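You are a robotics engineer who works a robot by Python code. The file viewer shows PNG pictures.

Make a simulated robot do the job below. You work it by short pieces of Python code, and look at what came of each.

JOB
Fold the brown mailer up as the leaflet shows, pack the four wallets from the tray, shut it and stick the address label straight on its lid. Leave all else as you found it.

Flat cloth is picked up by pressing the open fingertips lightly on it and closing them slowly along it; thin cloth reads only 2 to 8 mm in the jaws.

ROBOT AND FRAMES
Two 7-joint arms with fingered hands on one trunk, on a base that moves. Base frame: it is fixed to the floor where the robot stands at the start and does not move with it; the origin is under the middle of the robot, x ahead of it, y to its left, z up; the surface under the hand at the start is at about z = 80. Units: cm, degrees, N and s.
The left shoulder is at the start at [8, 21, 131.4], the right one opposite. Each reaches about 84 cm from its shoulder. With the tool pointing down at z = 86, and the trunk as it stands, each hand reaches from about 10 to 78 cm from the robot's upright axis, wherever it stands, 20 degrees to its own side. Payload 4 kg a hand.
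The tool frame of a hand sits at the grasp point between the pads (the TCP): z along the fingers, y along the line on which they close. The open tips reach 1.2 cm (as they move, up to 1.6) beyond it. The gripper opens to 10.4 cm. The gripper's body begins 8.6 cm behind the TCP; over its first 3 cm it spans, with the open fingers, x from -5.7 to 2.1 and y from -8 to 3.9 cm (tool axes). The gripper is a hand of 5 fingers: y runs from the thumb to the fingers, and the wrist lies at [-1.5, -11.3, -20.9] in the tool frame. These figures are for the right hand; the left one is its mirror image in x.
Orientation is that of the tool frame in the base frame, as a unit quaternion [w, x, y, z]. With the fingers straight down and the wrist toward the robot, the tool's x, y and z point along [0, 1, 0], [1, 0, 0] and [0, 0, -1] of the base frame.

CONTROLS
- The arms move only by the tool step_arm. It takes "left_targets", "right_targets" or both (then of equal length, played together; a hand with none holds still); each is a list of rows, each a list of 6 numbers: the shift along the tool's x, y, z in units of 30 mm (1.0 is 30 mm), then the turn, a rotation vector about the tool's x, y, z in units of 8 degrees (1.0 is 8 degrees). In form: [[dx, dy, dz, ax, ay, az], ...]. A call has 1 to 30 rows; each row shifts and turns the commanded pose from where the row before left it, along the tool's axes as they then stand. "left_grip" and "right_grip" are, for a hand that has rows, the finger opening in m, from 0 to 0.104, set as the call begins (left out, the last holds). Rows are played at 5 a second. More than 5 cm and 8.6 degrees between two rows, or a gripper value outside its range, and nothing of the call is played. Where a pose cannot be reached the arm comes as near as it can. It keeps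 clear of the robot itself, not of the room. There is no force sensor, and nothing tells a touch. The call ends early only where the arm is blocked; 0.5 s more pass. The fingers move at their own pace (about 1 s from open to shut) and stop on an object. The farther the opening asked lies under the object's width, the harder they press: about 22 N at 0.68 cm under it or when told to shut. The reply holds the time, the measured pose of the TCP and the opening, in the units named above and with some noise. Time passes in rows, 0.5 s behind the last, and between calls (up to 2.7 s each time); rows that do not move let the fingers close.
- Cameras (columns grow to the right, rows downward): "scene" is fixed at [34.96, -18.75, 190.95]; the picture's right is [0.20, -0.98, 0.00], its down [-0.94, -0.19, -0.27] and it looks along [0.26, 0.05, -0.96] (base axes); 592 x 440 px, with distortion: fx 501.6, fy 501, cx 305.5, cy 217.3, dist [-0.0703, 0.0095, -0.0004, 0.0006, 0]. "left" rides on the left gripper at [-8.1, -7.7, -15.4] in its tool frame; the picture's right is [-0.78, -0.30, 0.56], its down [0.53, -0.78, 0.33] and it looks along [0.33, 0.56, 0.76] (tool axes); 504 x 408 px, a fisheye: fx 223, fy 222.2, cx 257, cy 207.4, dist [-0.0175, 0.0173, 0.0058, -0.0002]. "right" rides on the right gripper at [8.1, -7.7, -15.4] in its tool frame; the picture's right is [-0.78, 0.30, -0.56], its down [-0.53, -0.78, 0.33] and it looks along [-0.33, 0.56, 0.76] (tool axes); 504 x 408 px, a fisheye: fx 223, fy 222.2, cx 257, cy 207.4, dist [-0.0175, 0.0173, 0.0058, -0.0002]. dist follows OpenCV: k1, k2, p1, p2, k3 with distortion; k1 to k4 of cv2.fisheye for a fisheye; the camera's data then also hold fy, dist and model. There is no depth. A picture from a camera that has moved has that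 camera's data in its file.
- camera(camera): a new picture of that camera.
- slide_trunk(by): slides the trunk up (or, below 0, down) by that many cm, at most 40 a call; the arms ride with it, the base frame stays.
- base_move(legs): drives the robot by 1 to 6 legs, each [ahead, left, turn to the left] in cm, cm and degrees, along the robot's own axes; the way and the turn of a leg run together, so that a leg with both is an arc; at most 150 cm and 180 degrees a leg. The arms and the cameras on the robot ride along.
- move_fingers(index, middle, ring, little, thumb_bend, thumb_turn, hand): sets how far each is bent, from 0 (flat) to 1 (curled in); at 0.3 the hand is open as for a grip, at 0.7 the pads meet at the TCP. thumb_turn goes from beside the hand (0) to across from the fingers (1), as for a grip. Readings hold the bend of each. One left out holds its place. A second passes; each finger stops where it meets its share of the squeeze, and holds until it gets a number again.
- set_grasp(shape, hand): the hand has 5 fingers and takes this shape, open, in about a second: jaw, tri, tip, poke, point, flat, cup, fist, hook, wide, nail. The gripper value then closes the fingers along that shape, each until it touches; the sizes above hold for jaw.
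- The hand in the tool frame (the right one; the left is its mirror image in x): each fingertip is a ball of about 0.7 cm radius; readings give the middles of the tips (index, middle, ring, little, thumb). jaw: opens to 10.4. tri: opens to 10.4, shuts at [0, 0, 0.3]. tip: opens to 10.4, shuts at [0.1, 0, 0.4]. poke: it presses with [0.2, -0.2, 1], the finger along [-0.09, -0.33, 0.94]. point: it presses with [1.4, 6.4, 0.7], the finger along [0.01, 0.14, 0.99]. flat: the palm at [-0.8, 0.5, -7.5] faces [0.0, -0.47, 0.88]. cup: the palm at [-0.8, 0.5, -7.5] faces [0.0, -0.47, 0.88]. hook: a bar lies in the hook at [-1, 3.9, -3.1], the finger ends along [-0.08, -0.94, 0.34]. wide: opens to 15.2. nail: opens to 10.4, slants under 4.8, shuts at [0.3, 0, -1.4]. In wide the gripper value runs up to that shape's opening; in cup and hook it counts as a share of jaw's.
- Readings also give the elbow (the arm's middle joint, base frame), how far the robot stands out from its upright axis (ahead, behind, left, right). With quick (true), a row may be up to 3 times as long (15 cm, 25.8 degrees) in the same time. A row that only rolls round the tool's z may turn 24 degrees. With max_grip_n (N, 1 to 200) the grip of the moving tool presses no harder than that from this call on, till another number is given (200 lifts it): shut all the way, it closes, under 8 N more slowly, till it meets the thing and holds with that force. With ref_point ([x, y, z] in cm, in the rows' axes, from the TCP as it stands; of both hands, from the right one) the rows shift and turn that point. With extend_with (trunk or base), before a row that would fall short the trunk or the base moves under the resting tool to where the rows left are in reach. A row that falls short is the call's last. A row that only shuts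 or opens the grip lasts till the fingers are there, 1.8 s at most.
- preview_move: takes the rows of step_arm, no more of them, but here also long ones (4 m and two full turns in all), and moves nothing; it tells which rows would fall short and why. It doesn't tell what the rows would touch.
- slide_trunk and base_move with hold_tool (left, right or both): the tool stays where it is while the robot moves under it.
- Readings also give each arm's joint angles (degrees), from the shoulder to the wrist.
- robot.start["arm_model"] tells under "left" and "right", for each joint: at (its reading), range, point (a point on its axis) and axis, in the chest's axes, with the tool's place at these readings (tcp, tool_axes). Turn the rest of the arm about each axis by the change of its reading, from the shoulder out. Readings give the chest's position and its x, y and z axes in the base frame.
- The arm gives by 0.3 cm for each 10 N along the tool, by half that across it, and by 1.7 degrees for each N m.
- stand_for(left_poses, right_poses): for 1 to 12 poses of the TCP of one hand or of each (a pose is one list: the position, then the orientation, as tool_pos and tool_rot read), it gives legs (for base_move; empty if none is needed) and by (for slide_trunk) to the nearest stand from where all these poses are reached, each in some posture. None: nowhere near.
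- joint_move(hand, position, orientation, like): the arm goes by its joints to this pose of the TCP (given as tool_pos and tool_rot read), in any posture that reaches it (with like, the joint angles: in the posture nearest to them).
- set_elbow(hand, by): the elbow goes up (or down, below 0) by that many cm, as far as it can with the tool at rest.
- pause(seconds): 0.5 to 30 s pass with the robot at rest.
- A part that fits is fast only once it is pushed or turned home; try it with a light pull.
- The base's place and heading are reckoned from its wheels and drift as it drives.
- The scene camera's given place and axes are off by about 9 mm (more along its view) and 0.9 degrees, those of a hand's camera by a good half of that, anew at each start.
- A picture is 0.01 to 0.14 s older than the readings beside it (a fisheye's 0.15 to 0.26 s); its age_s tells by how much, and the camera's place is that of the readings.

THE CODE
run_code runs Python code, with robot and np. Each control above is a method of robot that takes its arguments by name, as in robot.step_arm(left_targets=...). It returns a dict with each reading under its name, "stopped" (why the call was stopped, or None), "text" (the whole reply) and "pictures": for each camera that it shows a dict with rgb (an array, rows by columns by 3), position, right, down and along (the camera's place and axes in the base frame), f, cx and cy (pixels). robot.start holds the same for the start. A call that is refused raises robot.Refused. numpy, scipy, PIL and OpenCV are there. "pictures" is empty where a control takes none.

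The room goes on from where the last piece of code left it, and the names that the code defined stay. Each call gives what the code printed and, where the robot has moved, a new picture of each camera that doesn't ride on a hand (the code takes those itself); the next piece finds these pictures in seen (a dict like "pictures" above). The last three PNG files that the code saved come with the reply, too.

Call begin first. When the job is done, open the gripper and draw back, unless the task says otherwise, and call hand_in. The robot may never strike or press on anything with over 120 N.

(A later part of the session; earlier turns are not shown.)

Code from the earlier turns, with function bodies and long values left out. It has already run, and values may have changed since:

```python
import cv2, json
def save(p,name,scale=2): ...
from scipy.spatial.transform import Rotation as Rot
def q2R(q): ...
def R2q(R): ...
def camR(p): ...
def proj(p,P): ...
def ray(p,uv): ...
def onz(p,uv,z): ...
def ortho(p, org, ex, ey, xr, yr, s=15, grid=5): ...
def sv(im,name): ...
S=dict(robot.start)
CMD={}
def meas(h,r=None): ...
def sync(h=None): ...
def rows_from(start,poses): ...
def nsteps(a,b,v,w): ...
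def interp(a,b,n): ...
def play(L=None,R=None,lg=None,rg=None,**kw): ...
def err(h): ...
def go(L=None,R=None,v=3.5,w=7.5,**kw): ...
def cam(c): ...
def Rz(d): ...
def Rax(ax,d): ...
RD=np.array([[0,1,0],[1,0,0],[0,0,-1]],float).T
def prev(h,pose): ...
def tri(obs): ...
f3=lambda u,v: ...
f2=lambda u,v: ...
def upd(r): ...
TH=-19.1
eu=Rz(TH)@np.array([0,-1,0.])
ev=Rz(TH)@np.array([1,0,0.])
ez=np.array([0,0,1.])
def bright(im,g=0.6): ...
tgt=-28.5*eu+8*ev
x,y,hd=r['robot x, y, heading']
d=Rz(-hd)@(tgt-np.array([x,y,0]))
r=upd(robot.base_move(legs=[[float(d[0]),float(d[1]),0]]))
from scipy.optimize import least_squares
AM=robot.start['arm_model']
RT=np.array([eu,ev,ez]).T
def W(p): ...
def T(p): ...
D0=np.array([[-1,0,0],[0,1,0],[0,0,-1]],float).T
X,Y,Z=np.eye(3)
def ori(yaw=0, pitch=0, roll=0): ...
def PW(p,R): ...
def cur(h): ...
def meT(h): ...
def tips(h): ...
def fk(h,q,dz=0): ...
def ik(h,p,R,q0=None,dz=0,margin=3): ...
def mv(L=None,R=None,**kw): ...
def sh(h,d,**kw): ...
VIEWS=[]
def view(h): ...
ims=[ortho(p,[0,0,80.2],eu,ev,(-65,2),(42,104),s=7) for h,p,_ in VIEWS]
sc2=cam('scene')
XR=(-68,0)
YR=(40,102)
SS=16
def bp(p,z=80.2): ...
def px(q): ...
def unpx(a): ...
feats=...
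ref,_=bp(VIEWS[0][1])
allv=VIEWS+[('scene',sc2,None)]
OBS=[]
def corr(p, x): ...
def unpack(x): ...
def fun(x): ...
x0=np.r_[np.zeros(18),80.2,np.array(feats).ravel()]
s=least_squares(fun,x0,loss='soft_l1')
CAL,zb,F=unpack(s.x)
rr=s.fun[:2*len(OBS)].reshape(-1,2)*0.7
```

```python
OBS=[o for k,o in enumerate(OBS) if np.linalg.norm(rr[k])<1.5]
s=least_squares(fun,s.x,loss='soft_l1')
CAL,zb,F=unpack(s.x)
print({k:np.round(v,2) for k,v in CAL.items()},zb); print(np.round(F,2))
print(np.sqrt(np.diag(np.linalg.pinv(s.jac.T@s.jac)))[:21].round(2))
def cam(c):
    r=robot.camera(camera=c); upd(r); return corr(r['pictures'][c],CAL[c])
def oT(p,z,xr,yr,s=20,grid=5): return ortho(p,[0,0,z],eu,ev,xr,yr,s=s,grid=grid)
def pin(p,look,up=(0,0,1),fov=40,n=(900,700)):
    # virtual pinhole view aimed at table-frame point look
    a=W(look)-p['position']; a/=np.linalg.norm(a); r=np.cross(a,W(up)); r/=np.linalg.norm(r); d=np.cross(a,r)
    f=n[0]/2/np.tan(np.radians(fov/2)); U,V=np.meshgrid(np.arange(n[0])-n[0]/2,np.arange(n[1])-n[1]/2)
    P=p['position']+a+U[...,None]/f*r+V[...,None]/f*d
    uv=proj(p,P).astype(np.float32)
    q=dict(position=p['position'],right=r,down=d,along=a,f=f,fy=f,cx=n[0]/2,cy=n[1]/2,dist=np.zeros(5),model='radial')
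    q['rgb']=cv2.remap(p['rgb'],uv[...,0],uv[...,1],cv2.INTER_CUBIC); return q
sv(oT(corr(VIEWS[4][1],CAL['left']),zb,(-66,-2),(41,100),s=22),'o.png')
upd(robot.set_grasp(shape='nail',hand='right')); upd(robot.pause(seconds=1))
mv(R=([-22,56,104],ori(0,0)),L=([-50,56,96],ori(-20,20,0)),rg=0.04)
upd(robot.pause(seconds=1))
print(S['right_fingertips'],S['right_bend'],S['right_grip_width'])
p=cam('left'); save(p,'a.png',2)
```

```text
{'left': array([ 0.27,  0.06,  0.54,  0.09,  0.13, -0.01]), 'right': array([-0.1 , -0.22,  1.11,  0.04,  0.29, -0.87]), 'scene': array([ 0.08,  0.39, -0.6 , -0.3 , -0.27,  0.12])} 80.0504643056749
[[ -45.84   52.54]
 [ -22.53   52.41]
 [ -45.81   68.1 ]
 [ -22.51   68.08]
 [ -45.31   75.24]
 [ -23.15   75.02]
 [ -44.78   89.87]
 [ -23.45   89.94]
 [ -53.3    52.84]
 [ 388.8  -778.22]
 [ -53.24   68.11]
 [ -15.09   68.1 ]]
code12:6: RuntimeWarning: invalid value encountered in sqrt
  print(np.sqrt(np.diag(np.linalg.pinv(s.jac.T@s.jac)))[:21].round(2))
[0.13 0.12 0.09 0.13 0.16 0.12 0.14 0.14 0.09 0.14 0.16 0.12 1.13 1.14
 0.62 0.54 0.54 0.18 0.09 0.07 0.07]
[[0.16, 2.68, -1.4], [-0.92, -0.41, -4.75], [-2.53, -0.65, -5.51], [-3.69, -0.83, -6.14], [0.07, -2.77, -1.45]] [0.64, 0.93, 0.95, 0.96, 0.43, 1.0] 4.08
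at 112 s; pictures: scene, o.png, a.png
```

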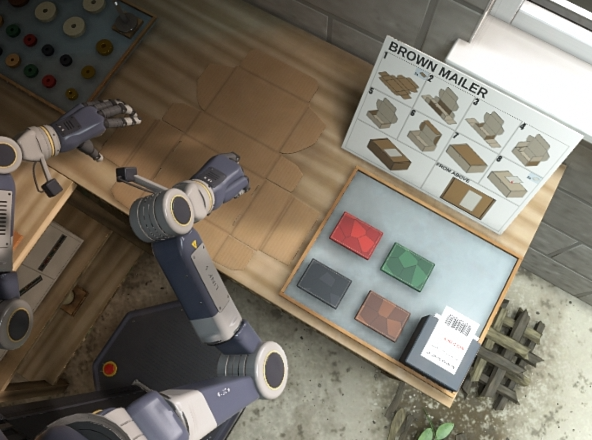

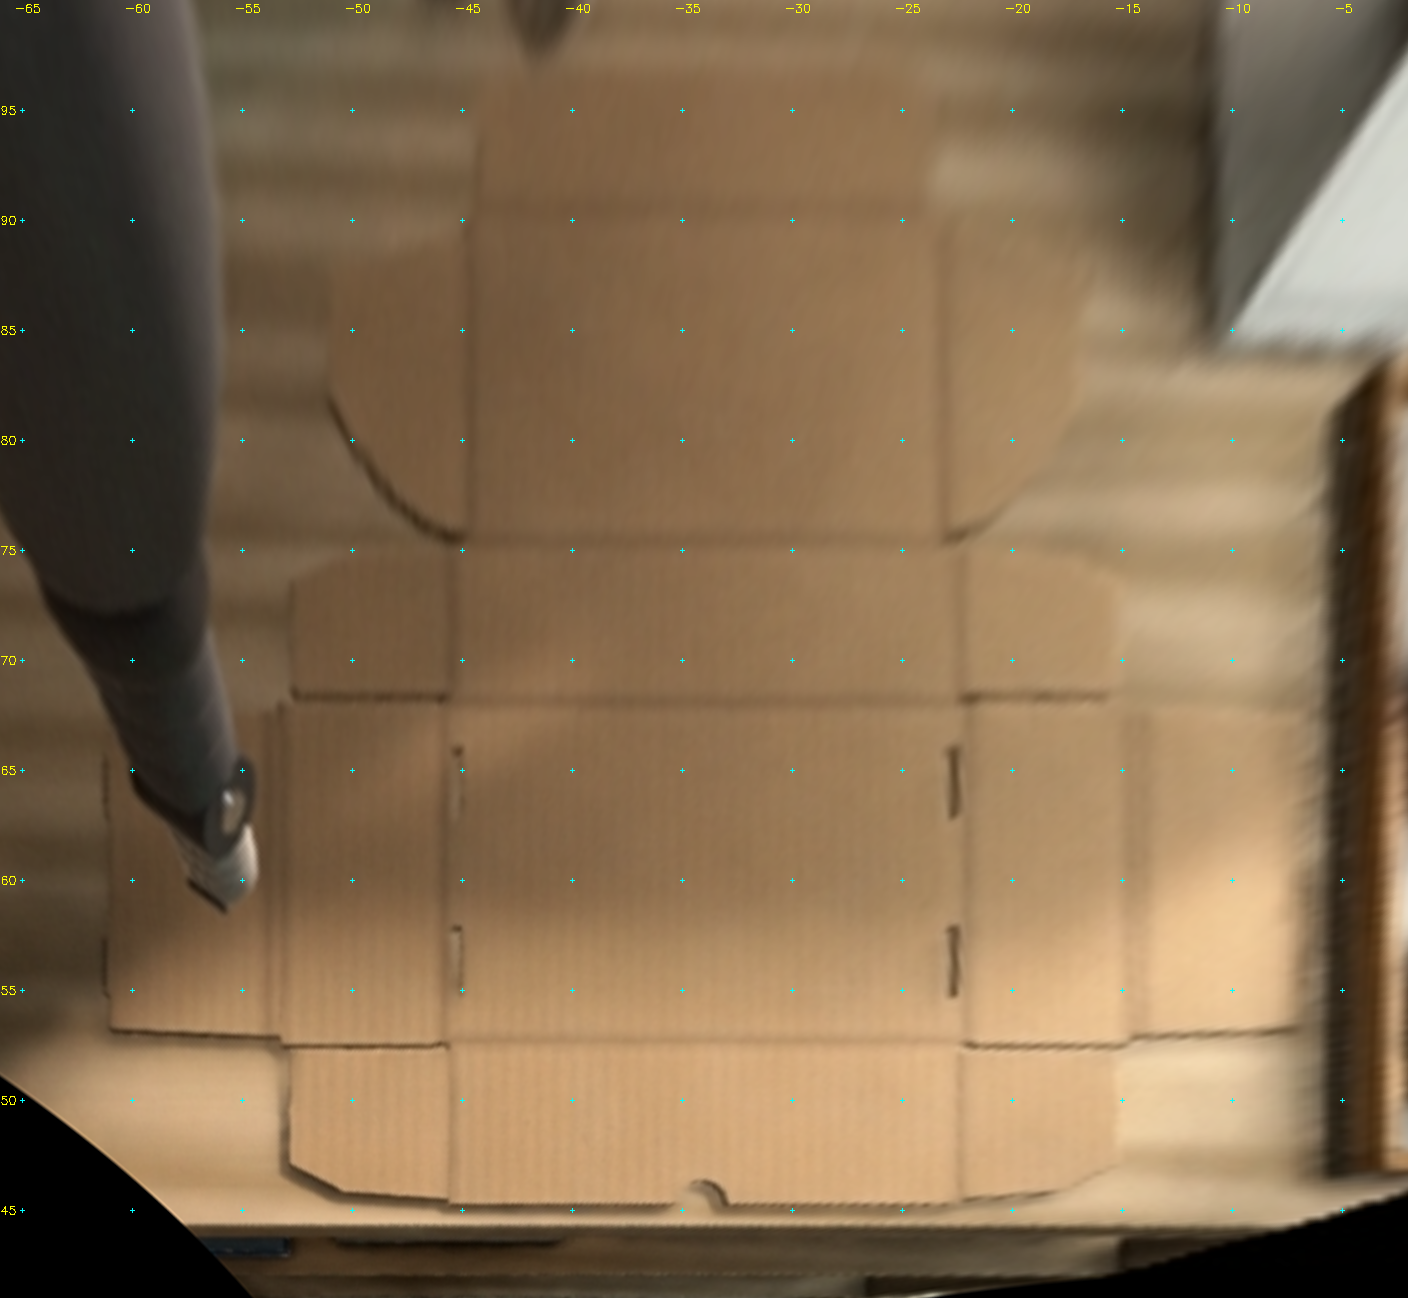

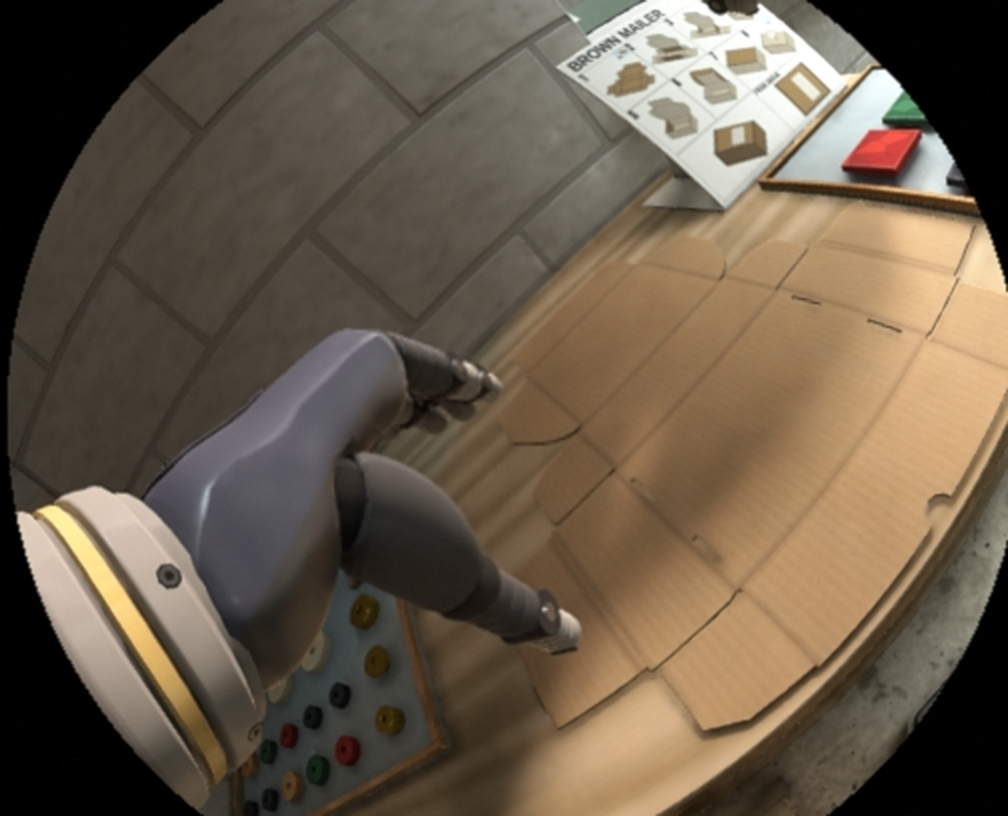

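```python
def campos(h,p,R):
    s=-1 if h=='left' else 1
    return p+R@np.array([8.1*s,-7.7,-15.4]),R@np.array([-0.33*s,0.56,0.76])
PL=(np.array([-46,72,96.]),ori(-25,25,-45))
print(campos('left',*PL),ik('left',*PL)[:2])
mv(R=([-22,60,92],ori(0,0)),L=PL)
upd(robot.pause(seconds=1))
p=cam('left'); save(p,'a.png',2)
q=pin(p,[-22,58,98],fov=60); sv(bright(q['rgb']),'b.png')
p=cam('right'); q=pin(p,[-22,60,93],fov=40); sv(bright(q['rgb']),'c.png')
```

```text
(array([-53.36794241,  60.55459004, 109.29571417]), array([ 0.42849946,  0.71458124, -0.55304779])) (array([ 34.61390195,  36.2091488 , -28.78177508,  51.01580072,
        87.33048567, -56.95537719, -35.93638431]), 0.002226986688162203)
at 116 s; pictures: scene, a.png, b.png, c.png
```

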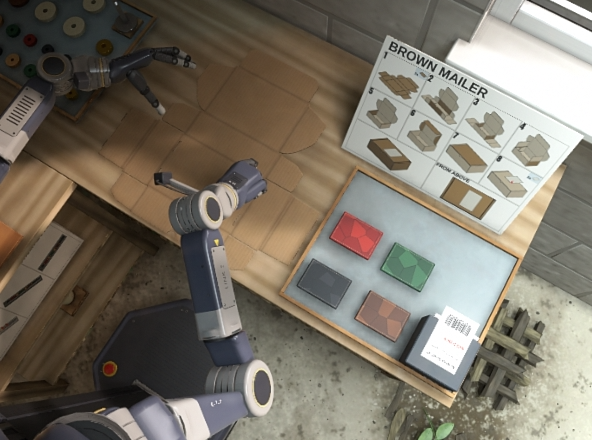

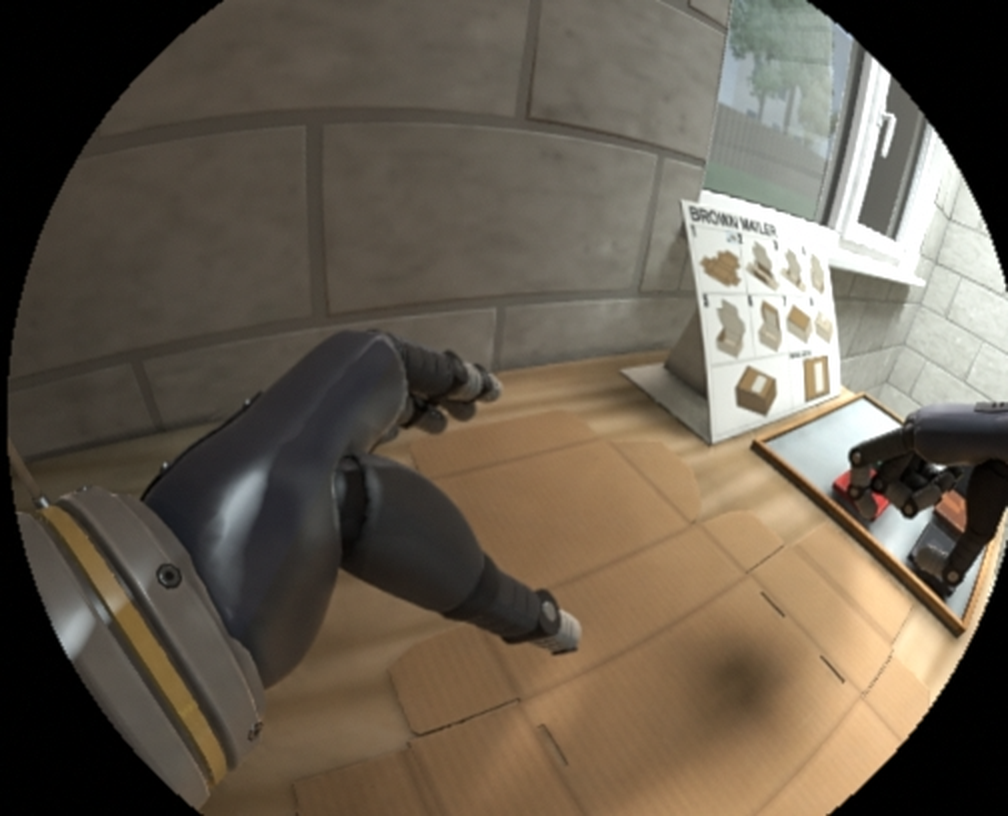

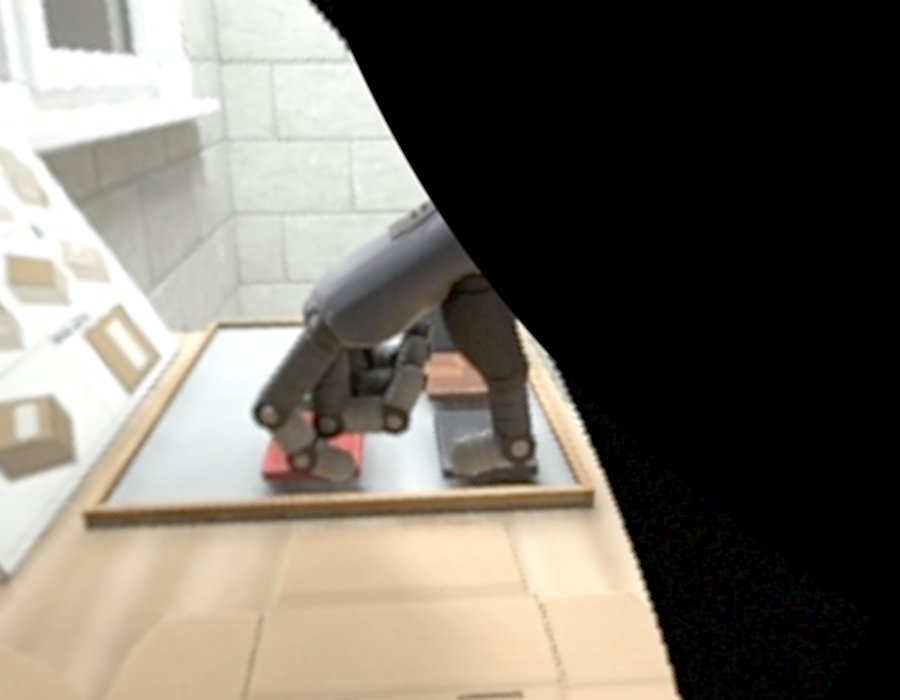

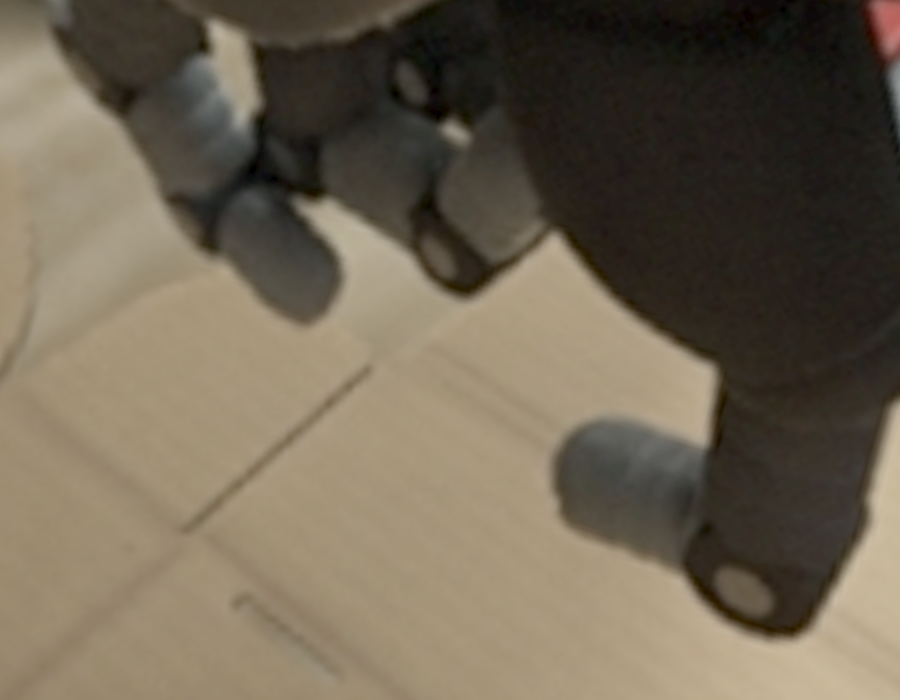

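```python
PL=(np.array([-44,70,96.]),ori(-55,35,-30))
print(campos('left',*PL),ik('left',*PL)[:2])
mv(R=([-22,62,90],ori(0,0)),L=PL)
def side(tag):
    upd(robot.pause(seconds=2)); p=cam('left'); P,R=meas('right')
    im=bright(ortho(p,P+R[:,0]*0.5,-R[:,1],-R[:,2],(-13,13),(-4,20),s=18,grid=2),0.7)
    cv2.putText(im,tag,(30,40),0,0.8,(255,0,0),2); print(tag,S['right_fingertips'],S['right_bend']); return im
def grip(h,g,n=1,**kw):
    return upd(robot.step_arm(**{h+'_targets':[[0]*6]*n,h+'_grip':g},**kw))
ims=[side('nail4')]
grip('right',0.0); ims.append(side('nail0'))
upd(robot.set_grasp(shape='jaw',hand='right')); ims.append(side('jaw'))
grip('right',0.0); ims.append(side('jaw0'))
upd(robot.set_grasp(shape='point',hand='right')); ims.append(side('point'))
upd(robot.set_grasp(shape='poke',hand='right')); ims.append(side('poke'))
sv(np.vstack([np.hstack(ims[:3]),np.hstack(ims[3:])]),'a.png')
ims=[]
for s_ in ['flat','cup','hook','wide']:
    upd(robot.set_grasp(shape=s_,hand='right')); ims.append(side(s_))
upd(robot.set_grasp(shape='jaw',hand='right'))
upd(robot.move_fingers(index=0.15,middle=0.15,ring=0.15,little=0.15,thumb_bend=0.0,thumb_turn=1.0,hand='right')); ims.append(side('.15'))
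upd(robot.move_fingers(index=0,middle=0,ring=0,little=0,thumb_bend=0.0,thumb_turn=0.0,hand='right')); ims.append(side('0'))
sv(np.vstack([np.hstack(ims[:3]),np.hstack(ims[3:])]),'b.png')
```

```text
(array([-54.7300888 ,  58.92741528, 107.1500252 ]), array([ 0.65535177,  0.62382356, -0.42597914])) (array([ 32.93027661,  46.89099207, -39.03885525,  35.14598727,
       106.02554713, -71.4759152 , -68.0611981 ]), 0.0014219642187791503)
nail4 [[0.16, 2.68, -1.4], [-0.92, -0.41, -4.75], [-2.53, -0.65, -5.51], [-3.69, -0.83, -6.14], [0.07, -2.77, -1.45]] [0.64, 0.93, 0.95, 0.96, 0.43, 1.0]
nail0 [[0.46, 0.31, -1.49], [-0.8, -0.3, -5.92], [-2.53, -0.48, -6.58], [-3.75, -0.53, -7.12], [0.18, -0.67, -1.5]] [0.77, 1.0, 1.0, 1.0, 0.51, 1.0]
jaw [[0.62, 5.94, 0.24], [-1.15, 5.87, 0.42], [-2.84, 5.95, 0.0], [-4.25, 5.42, -1.87], [-0.03, -5.88, 0.09]] [0.3, 0.3, 0.3, 0.33, 0.34, 0.97]
jaw0 [[0.77, 0.28, 0.42], [-1.01, 0.2, 0.3], [-2.71, 0.43, -0.03], [-4.24, 4.1, -1.19], [-0.14, 0.16, 0.05]] [0.7, 0.71, 0.71, 0.45, 0.74, 1.0]
point [[1.4, 6.13, -0.01], [-0.93, -0.76, -5.67], [-2.53, -0.89, -6.31], [-3.74, -0.94, -6.69], [1.72, 3.05, -2.72]] [0.29, 1.0, 1.0, 1.0, 0.99, 0.88]
poke [[0.16, 0.04, 0.27], [-0.88, -0.41, -4.69], [-2.55, -0.71, -5.56], [-3.81, -0.84, -6.16], [0.55, -0.29, -4.11]] [0.71, 0.93, 0.95, 0.96, 1.0, 1.0]
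flat [[1.07, 9.62, -2.48], [-1.17, 10.58, -1.95], [-3.37, 9.84, -2.43], [-5.5, 7.56, -3.6], [4.14, 5.51, -4.68]] [0.0, 0.01, 0.0, 0.0, 0.7, 0.0]
cup [[1.79, 9.73, -2.57], [-1.03, 10.99, -2.43], [-3.84, 9.99, -2.84], [-6.38, 7.57, -4.08], [5.42, 4.03, -3.44]] [0.0, 0.0, 0.0, 0.0, 0.76, 0.25]
hook [[0.83, 3.39, -1.68], [-0.98, 3.63, -1.03], [-2.82, 3.19, -1.47], [-4.67, 2.1, -3.01], [4.94, 4.86, -4.3]] [0.59, 0.52, 0.58, 0.67, 0.76, 0.14]
wide [[0.67, 8.16, -1.52], [-1.06, 8.36, -1.38], [-2.75, 8.44, -1.69], [-4.65, 7.75, -3.74], [-0.03, -8.39, -1.55]] [0.14, 0.16, 0.12, 0.0, 0.0, 1.0]
.15 [[0.85, 7.79, -0.77], [-1.09, 8.41, -0.26], [-2.92, 7.99, -0.93], [-4.75, 6.74, -2.6], [0.2, -7.94, -0.81]] [0.15, 0.15, 0.15, 0.15, 0.0, 0.98]
0 [[1.13, 9.93, -2.78], [-1.13, 10.56, -1.94], [-3.32, 9.79, -2.39], [-5.32, 7.8, -3.93], [9.18, -6.4, -5.02]] [0.0, 0.0, 0.0, 0.0, 0.06, 0.3]
at 160 s; pictures: scene, a.png, b.png
```

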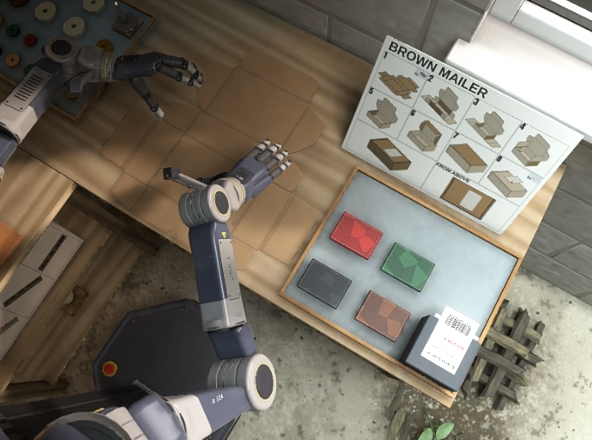

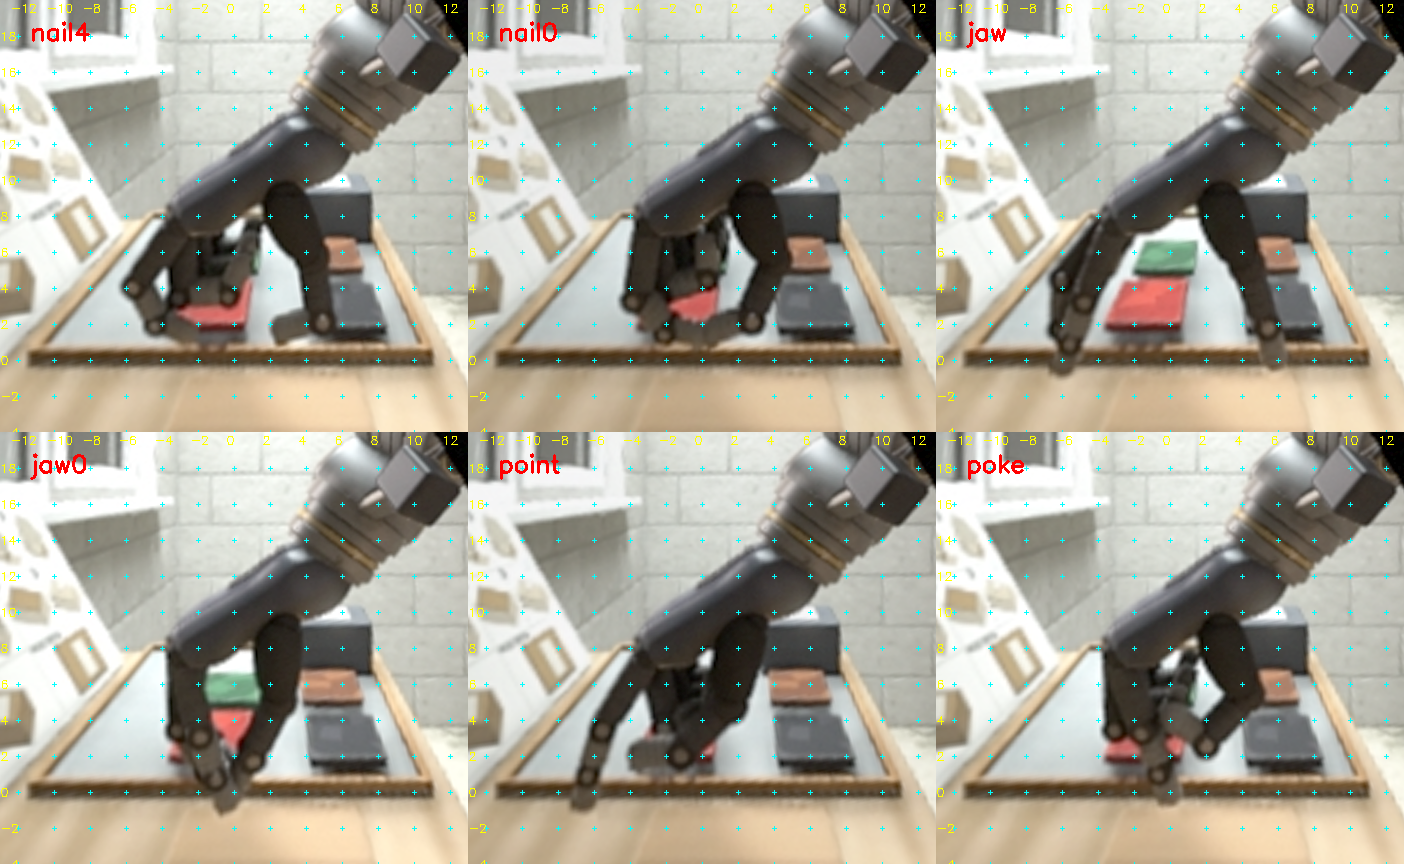

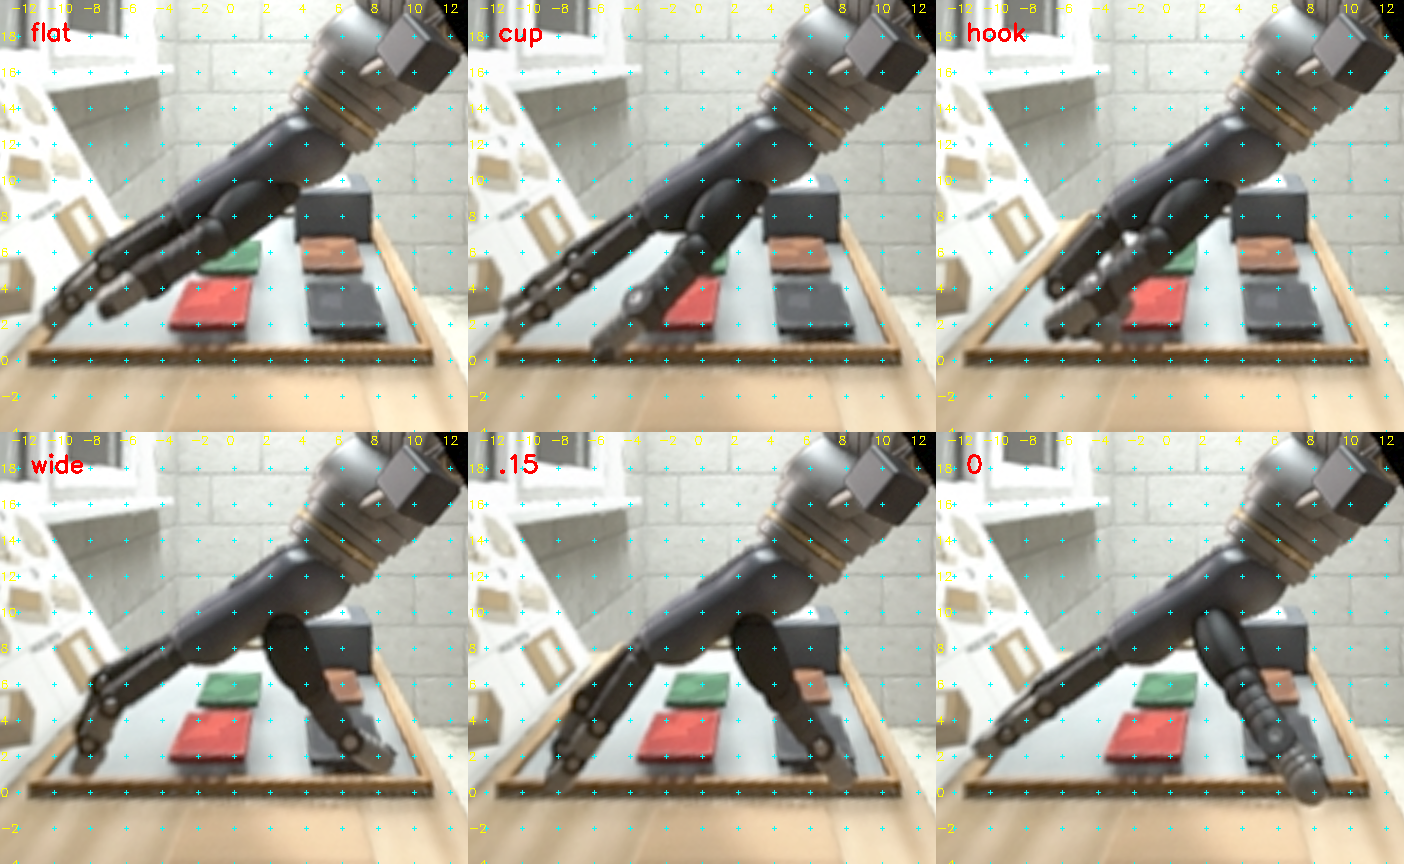

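```python
upd(robot.set_grasp(shape='nail',hand='right'))
mv(R=([-14,48,98],ori(0,10)),rg=0.044)
PL=(np.array([-37,62,86.]),ori(-70,0))
print(ik('left',*PL)[:2])
mv(L=([-40,64,92],ori(-70,0)))
mv(L=PL)
def wait(t=0.5): return upd(robot.pause(seconds=t))
for z in [83,81.8,81.5,81.3,81.1,80.9,80.7]:
    mv(L=([-37,62,z],None),v=1.5); wait()
    print(z,np.round(meT('left')[0],2),err('left')[1],np.round(tips('left')[:,2],2),S['left_fingertips'][1],S['left_fingertips'][4])
```

```text
(array([ 32.64138186,  41.36300005, -64.93463537,  62.34766367,
        67.51673974, -61.18836142, -57.29902828]), 0.0011314481010419603)
83 [-36.99  62.05  82.76] [ 0.2 -0.2  0.2] [82.35 82.32 82.78 84.72 82.56] [1.07, 5.86, 0.42] [-0.05, -5.88, 0.22]
81.8 [-37.08  62.05  81.73] [ 0.2 -0.2  0.2] [81.32 81.29 81.75 83.69 81.53] [1.07, 5.86, 0.42] [-0.05, -5.88, 0.22]
81.5 [-37.09  62.02  81.41] [ 0.2 -0.2  0.2] [81.   80.97 81.43 83.37 81.21] [1.07, 5.86, 0.42] [-0.05, -5.88, 0.22]
81.3 [-37.18  62.14  81.46] [-0.1 -0.3  0.1] [81.09 81.1  81.52 83.47 81.23] [1.09, 5.91, 0.38] [-0.05, -5.88, 0.22]
81.1 [-37.18  62.1   81.47] [-0.3 -0.2  0. ] [81.12 81.13 81.55 83.49 81.21] [1.09, 5.91, 0.38] [-0.05, -5.88, 0.22]
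80.9 [-37.19  62.1   81.43] [-0.6 -0.3  0. ] [81.1  81.12 81.54 83.48 81.15] [1.09, 5.91, 0.38] [-0.05, -5.88, 0.22]
80.7 [-36.97  62.22  81.29] [-1.  -0.5  0. ] [81.01 81.12 81.45 83.4  80.96] [1.12, 5.86, 0.28] [-0.05, -5.88, 0.22]
at 174 s; pictures: scene
```

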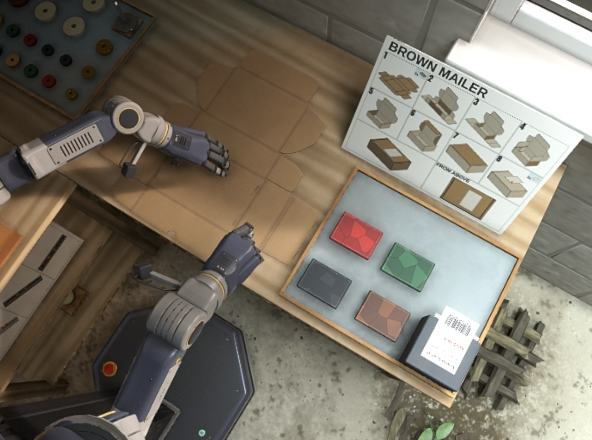

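```python
mv(L=([-37,62,81.15],None),v=1)
mv(L=([-40.5,58.5,81.15],None),v=0.5); wait()
print(np.round(meT('left')[0],2),err('left'))
s_=cam('scene'); sv(oT(s_,80.15,(-72,-2),(36,100),s=18),'o.png')
p=cam('right'); sv(oT(p,80.15,(-72,-2),(36,100),s=18),'a.png')
```

```text
[-40.4   58.52  81.44] (array([-0.01, -0.1 ,  0.29]), array([-0.5, -0.5,  0.5]))
at 177 s; pictures: scene, o.png, a.png
```

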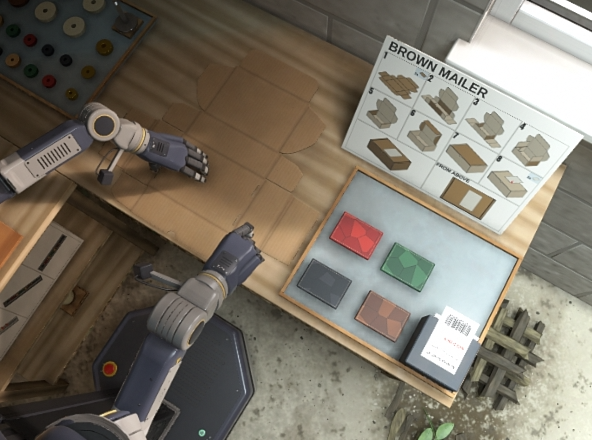

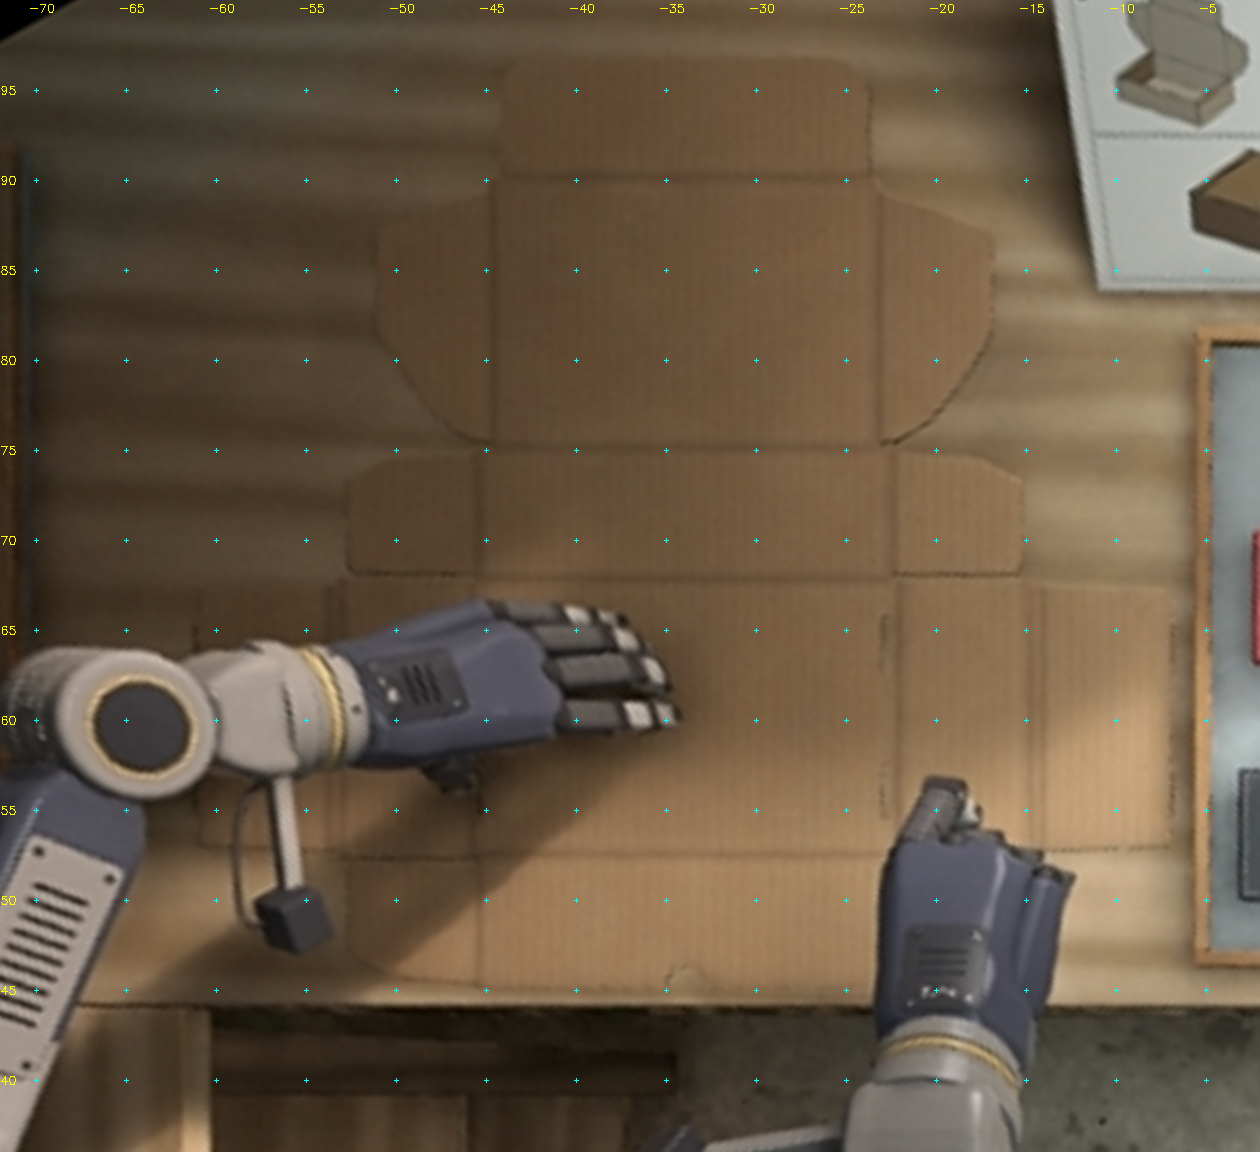

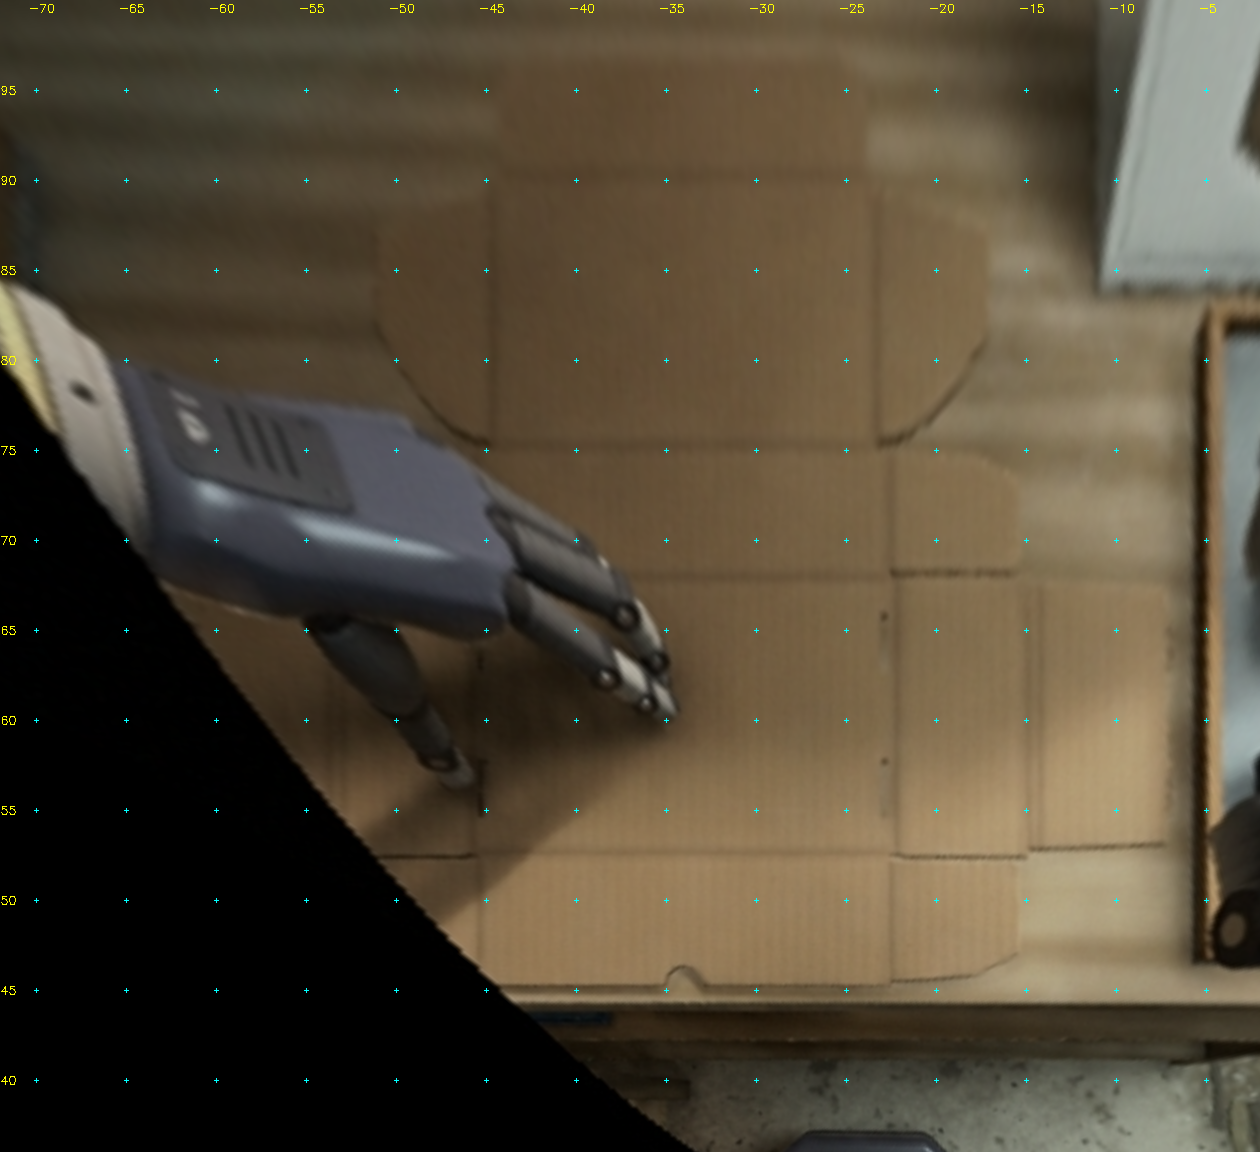

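```python
def fing(h,i=None,m=None,r=None,l=None,tb=None,tt=None,w=1.5):
    a={k:v for k,v in dict(index=i,middle=m,ring=r,little=l,thumb_bend=tb,thumb_turn=tt).items() if v is not None}
    upd(robot.move_fingers(hand=h,**a))
    if w: wait(w)
    return np.array(S[h+'_fingertips'])
def shape(h,s,w=1.0):
    upd(robot.set_grasp(shape=s,hand=h))
    if w: wait(w)
sh('left',[0,0,3])
print(fing('left',0.13,0.09,0.16,0.1,0.0,1.0))
mv(R=([-8,46,98],ori(0,10)))
mv(L=([-34,61,83],ori(-80,0)))
for z in [81.0,80.5,80.2,80.0,79.8,79.6]:
    mv(L=([-34,61,z],None),v=1.5); wait()
    print(z,np.round(meT('left')[0],2),err('left')[1],np.round(tips('left')[:,2],2),S['left_fingertips'][1],S['left_fingertips'][4])
```

```text
[[-0.87  8.16 -0.99]
 [ 1.16  9.24 -0.79]
 [ 2.85  7.85 -0.85]
 [ 5.01  7.19 -3.17]
 [-0.14 -7.8  -0.79]]
81.0 [-33.92  60.89  80.96] [ 0.1 -0.2  0.2] [81.93 81.73 81.8  83.99 81.77] [1.16, 9.24, -0.79] [-0.14, -7.8, -0.79]
80.5 [-33.91  61.01  80.51] [ 0.1 -0.2  0.2] [81.48 81.28 81.35 83.54 81.32] [1.16, 9.24, -0.79] [-0.14, -7.8, -0.79]
80.2 [-33.83  61.05  80.32] [ 0.4 -0.3  0. ] [81.24 81.04 81.11 83.31 81.09] [1.16, 9.24, -0.79] [-0.54, -7.75, -0.71]
80.0 [-33.93  61.05  80.1 ] [ 0.6 -0.3  0. ] [81.   80.96 80.88 83.07 80.9 ] [0.98, 9.43, -0.95] [-0.77, -7.81, -0.72]
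79.8 [-33.91  61.03  80.15] [ 0.2 -0.4 -0.1] [81.1  80.86 80.95 83.18 80.82] [1.2, 9.33, -0.74] [-0.8, -7.85, -0.64]
79.6 [-33.91  61.06  80.12] [ 0.3 -0.4 -0.1] [81.05 80.87 80.91 83.13 80.79] [1.06, 9.37, -0.8] [-0.8, -7.96, -0.62]
at 189 s; pictures: scene
```

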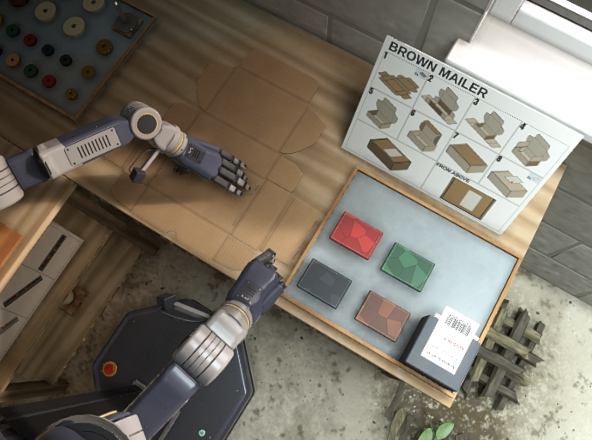

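```python
mv(L=([-34,61,79.85],None),v=1)
mv(L=([-37.5,57.5,79.85],None),v=0.5); wait()
print(np.round(meT('left')[0],2),err('left'))
s_=cam('scene'); sv(oT(s_,80.15,(-72,-2),(36,100),s=18),'o.png')
```

```text
[-37.36  57.81  80.1 ] (array([ 0.24, -0.23,  0.25]), array([ 0.4, -0.4,  0. ]))
at 193 s; pictures: scene, o.png
```

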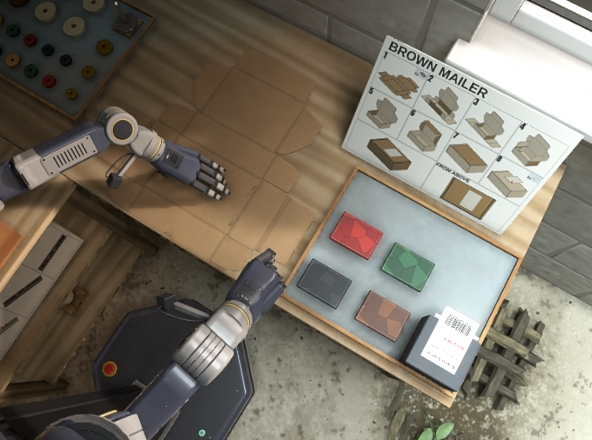

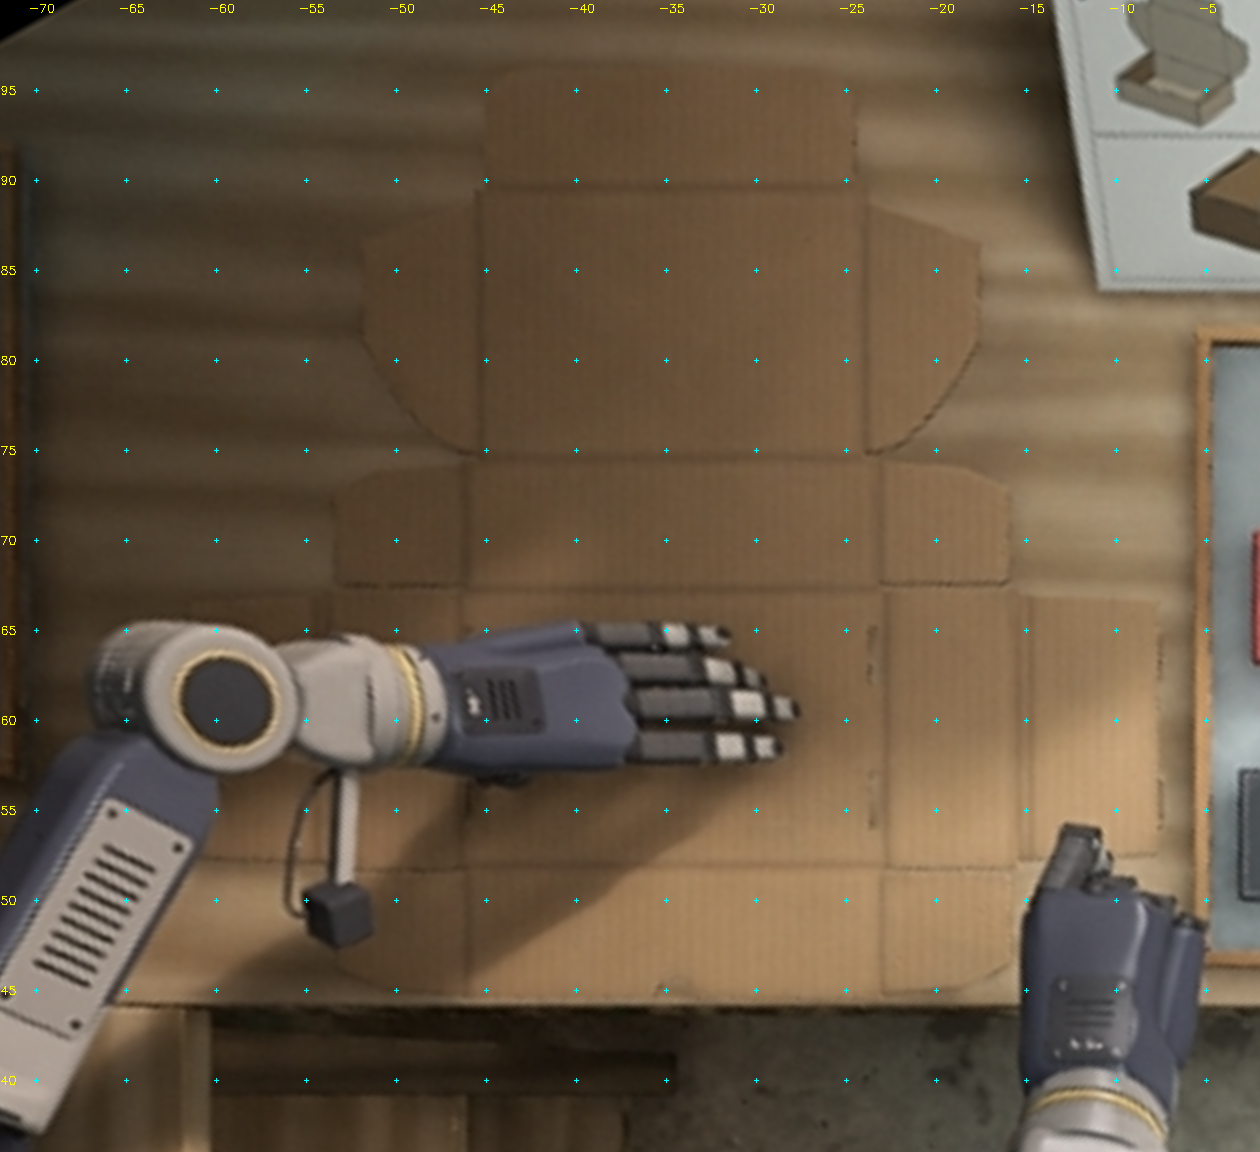

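```python
sh('left',[0,0,4])
ft=fing('left',0.05,0.0,0.04,0.05,0.5,0.0,w=2.5); print(ft)
def at(h,pt,R,k=None,off=None):
    # pose that puts fingertip k (or tool point off) at pt
    o=np.array(S[h+'_fingertips'][k]) if off is None else np.array(off,float)
    return (np.array(pt,float)-R@o,R)
R_=ori(-80,3)
print((ft@R_.T).round(2))
P=at('left',[-31,61,84],R_,1); mv(L=P)
for z in [81.5,81,80.7,80.4]:
    mv(L=(P[0]+[0,0,z-84],None),v=1.5); wait()
    print(z,err('left'),np.round(tips('left')[:,2],2),S['left_fingertips'][1])
```

```text
[[-1.11  9.33 -1.97]
 [ 1.   10.58 -1.98]
 [ 3.28  9.29 -1.99]
 [ 5.1   7.38 -3.32]
 [-7.11 -4.69 -1.94]]
[[ 9.27  0.51  2.46]
 [10.13  2.8   2.53]
 [ 8.46  4.82  2.47]
 [ 6.2   6.27  3.7 ]
 [-3.48 -7.83  1.69]]
81.5 (array([-0.03,  0.12,  0.15]), array([ 0.3, -0.1,  0.2])) [81.52 81.59 81.54 82.78 85.35] [1.0, 10.58, -1.98]
81 (array([ 0.03, -0.1 ,  0.1 ]), array([ 0.3, -0.1,  0.2])) [80.97 81.04 80.99 82.23 85.61] [1.0, 10.58, -1.98]
80.7 (array([ 0.09, -0.05,  0.16]), array([-0.3, -0.1,  0. ])) [80.98 80.73 80.86 82.09 86.06] [1.09, 10.45, -1.79]
80.4 (array([ 0.21, -0.16,  0.45]), array([-0.9, -0.3, -0.1])) [81.05 80.85 80.86 82.17 85.87] [1.1, 10.55, -1.81]
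at 203 s; pictures: scene
```

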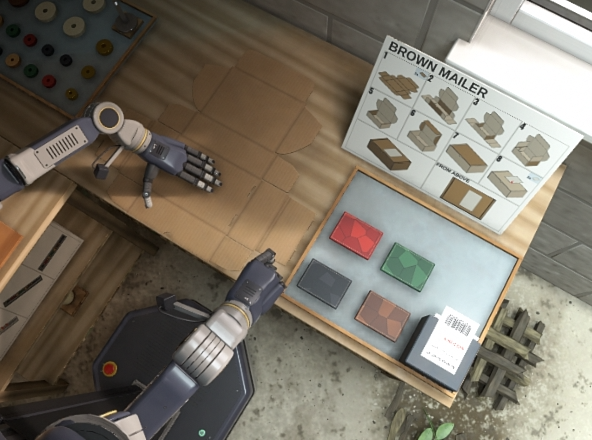

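```python
sh('left',[-3,-3,0],v=0.4); wait()
print(err('left'),tips('left').round(2))
s_=cam('scene'); sv(oT(s_,80.15,(-72,-2),(36,100),s=18),'o.png')
```

```text
(array([0.13, 0.09, 0.24]), array([-0.7, -0.4,  0.2])) [[-34.83  55.78  81.09]
 [-34.02  58.24  80.85]
 [-35.75  60.04  80.83]
 [-38.11  61.54  81.94]
 [-43.25  45.18  85.64]]
at 206 s; pictures: scene, o.png
```

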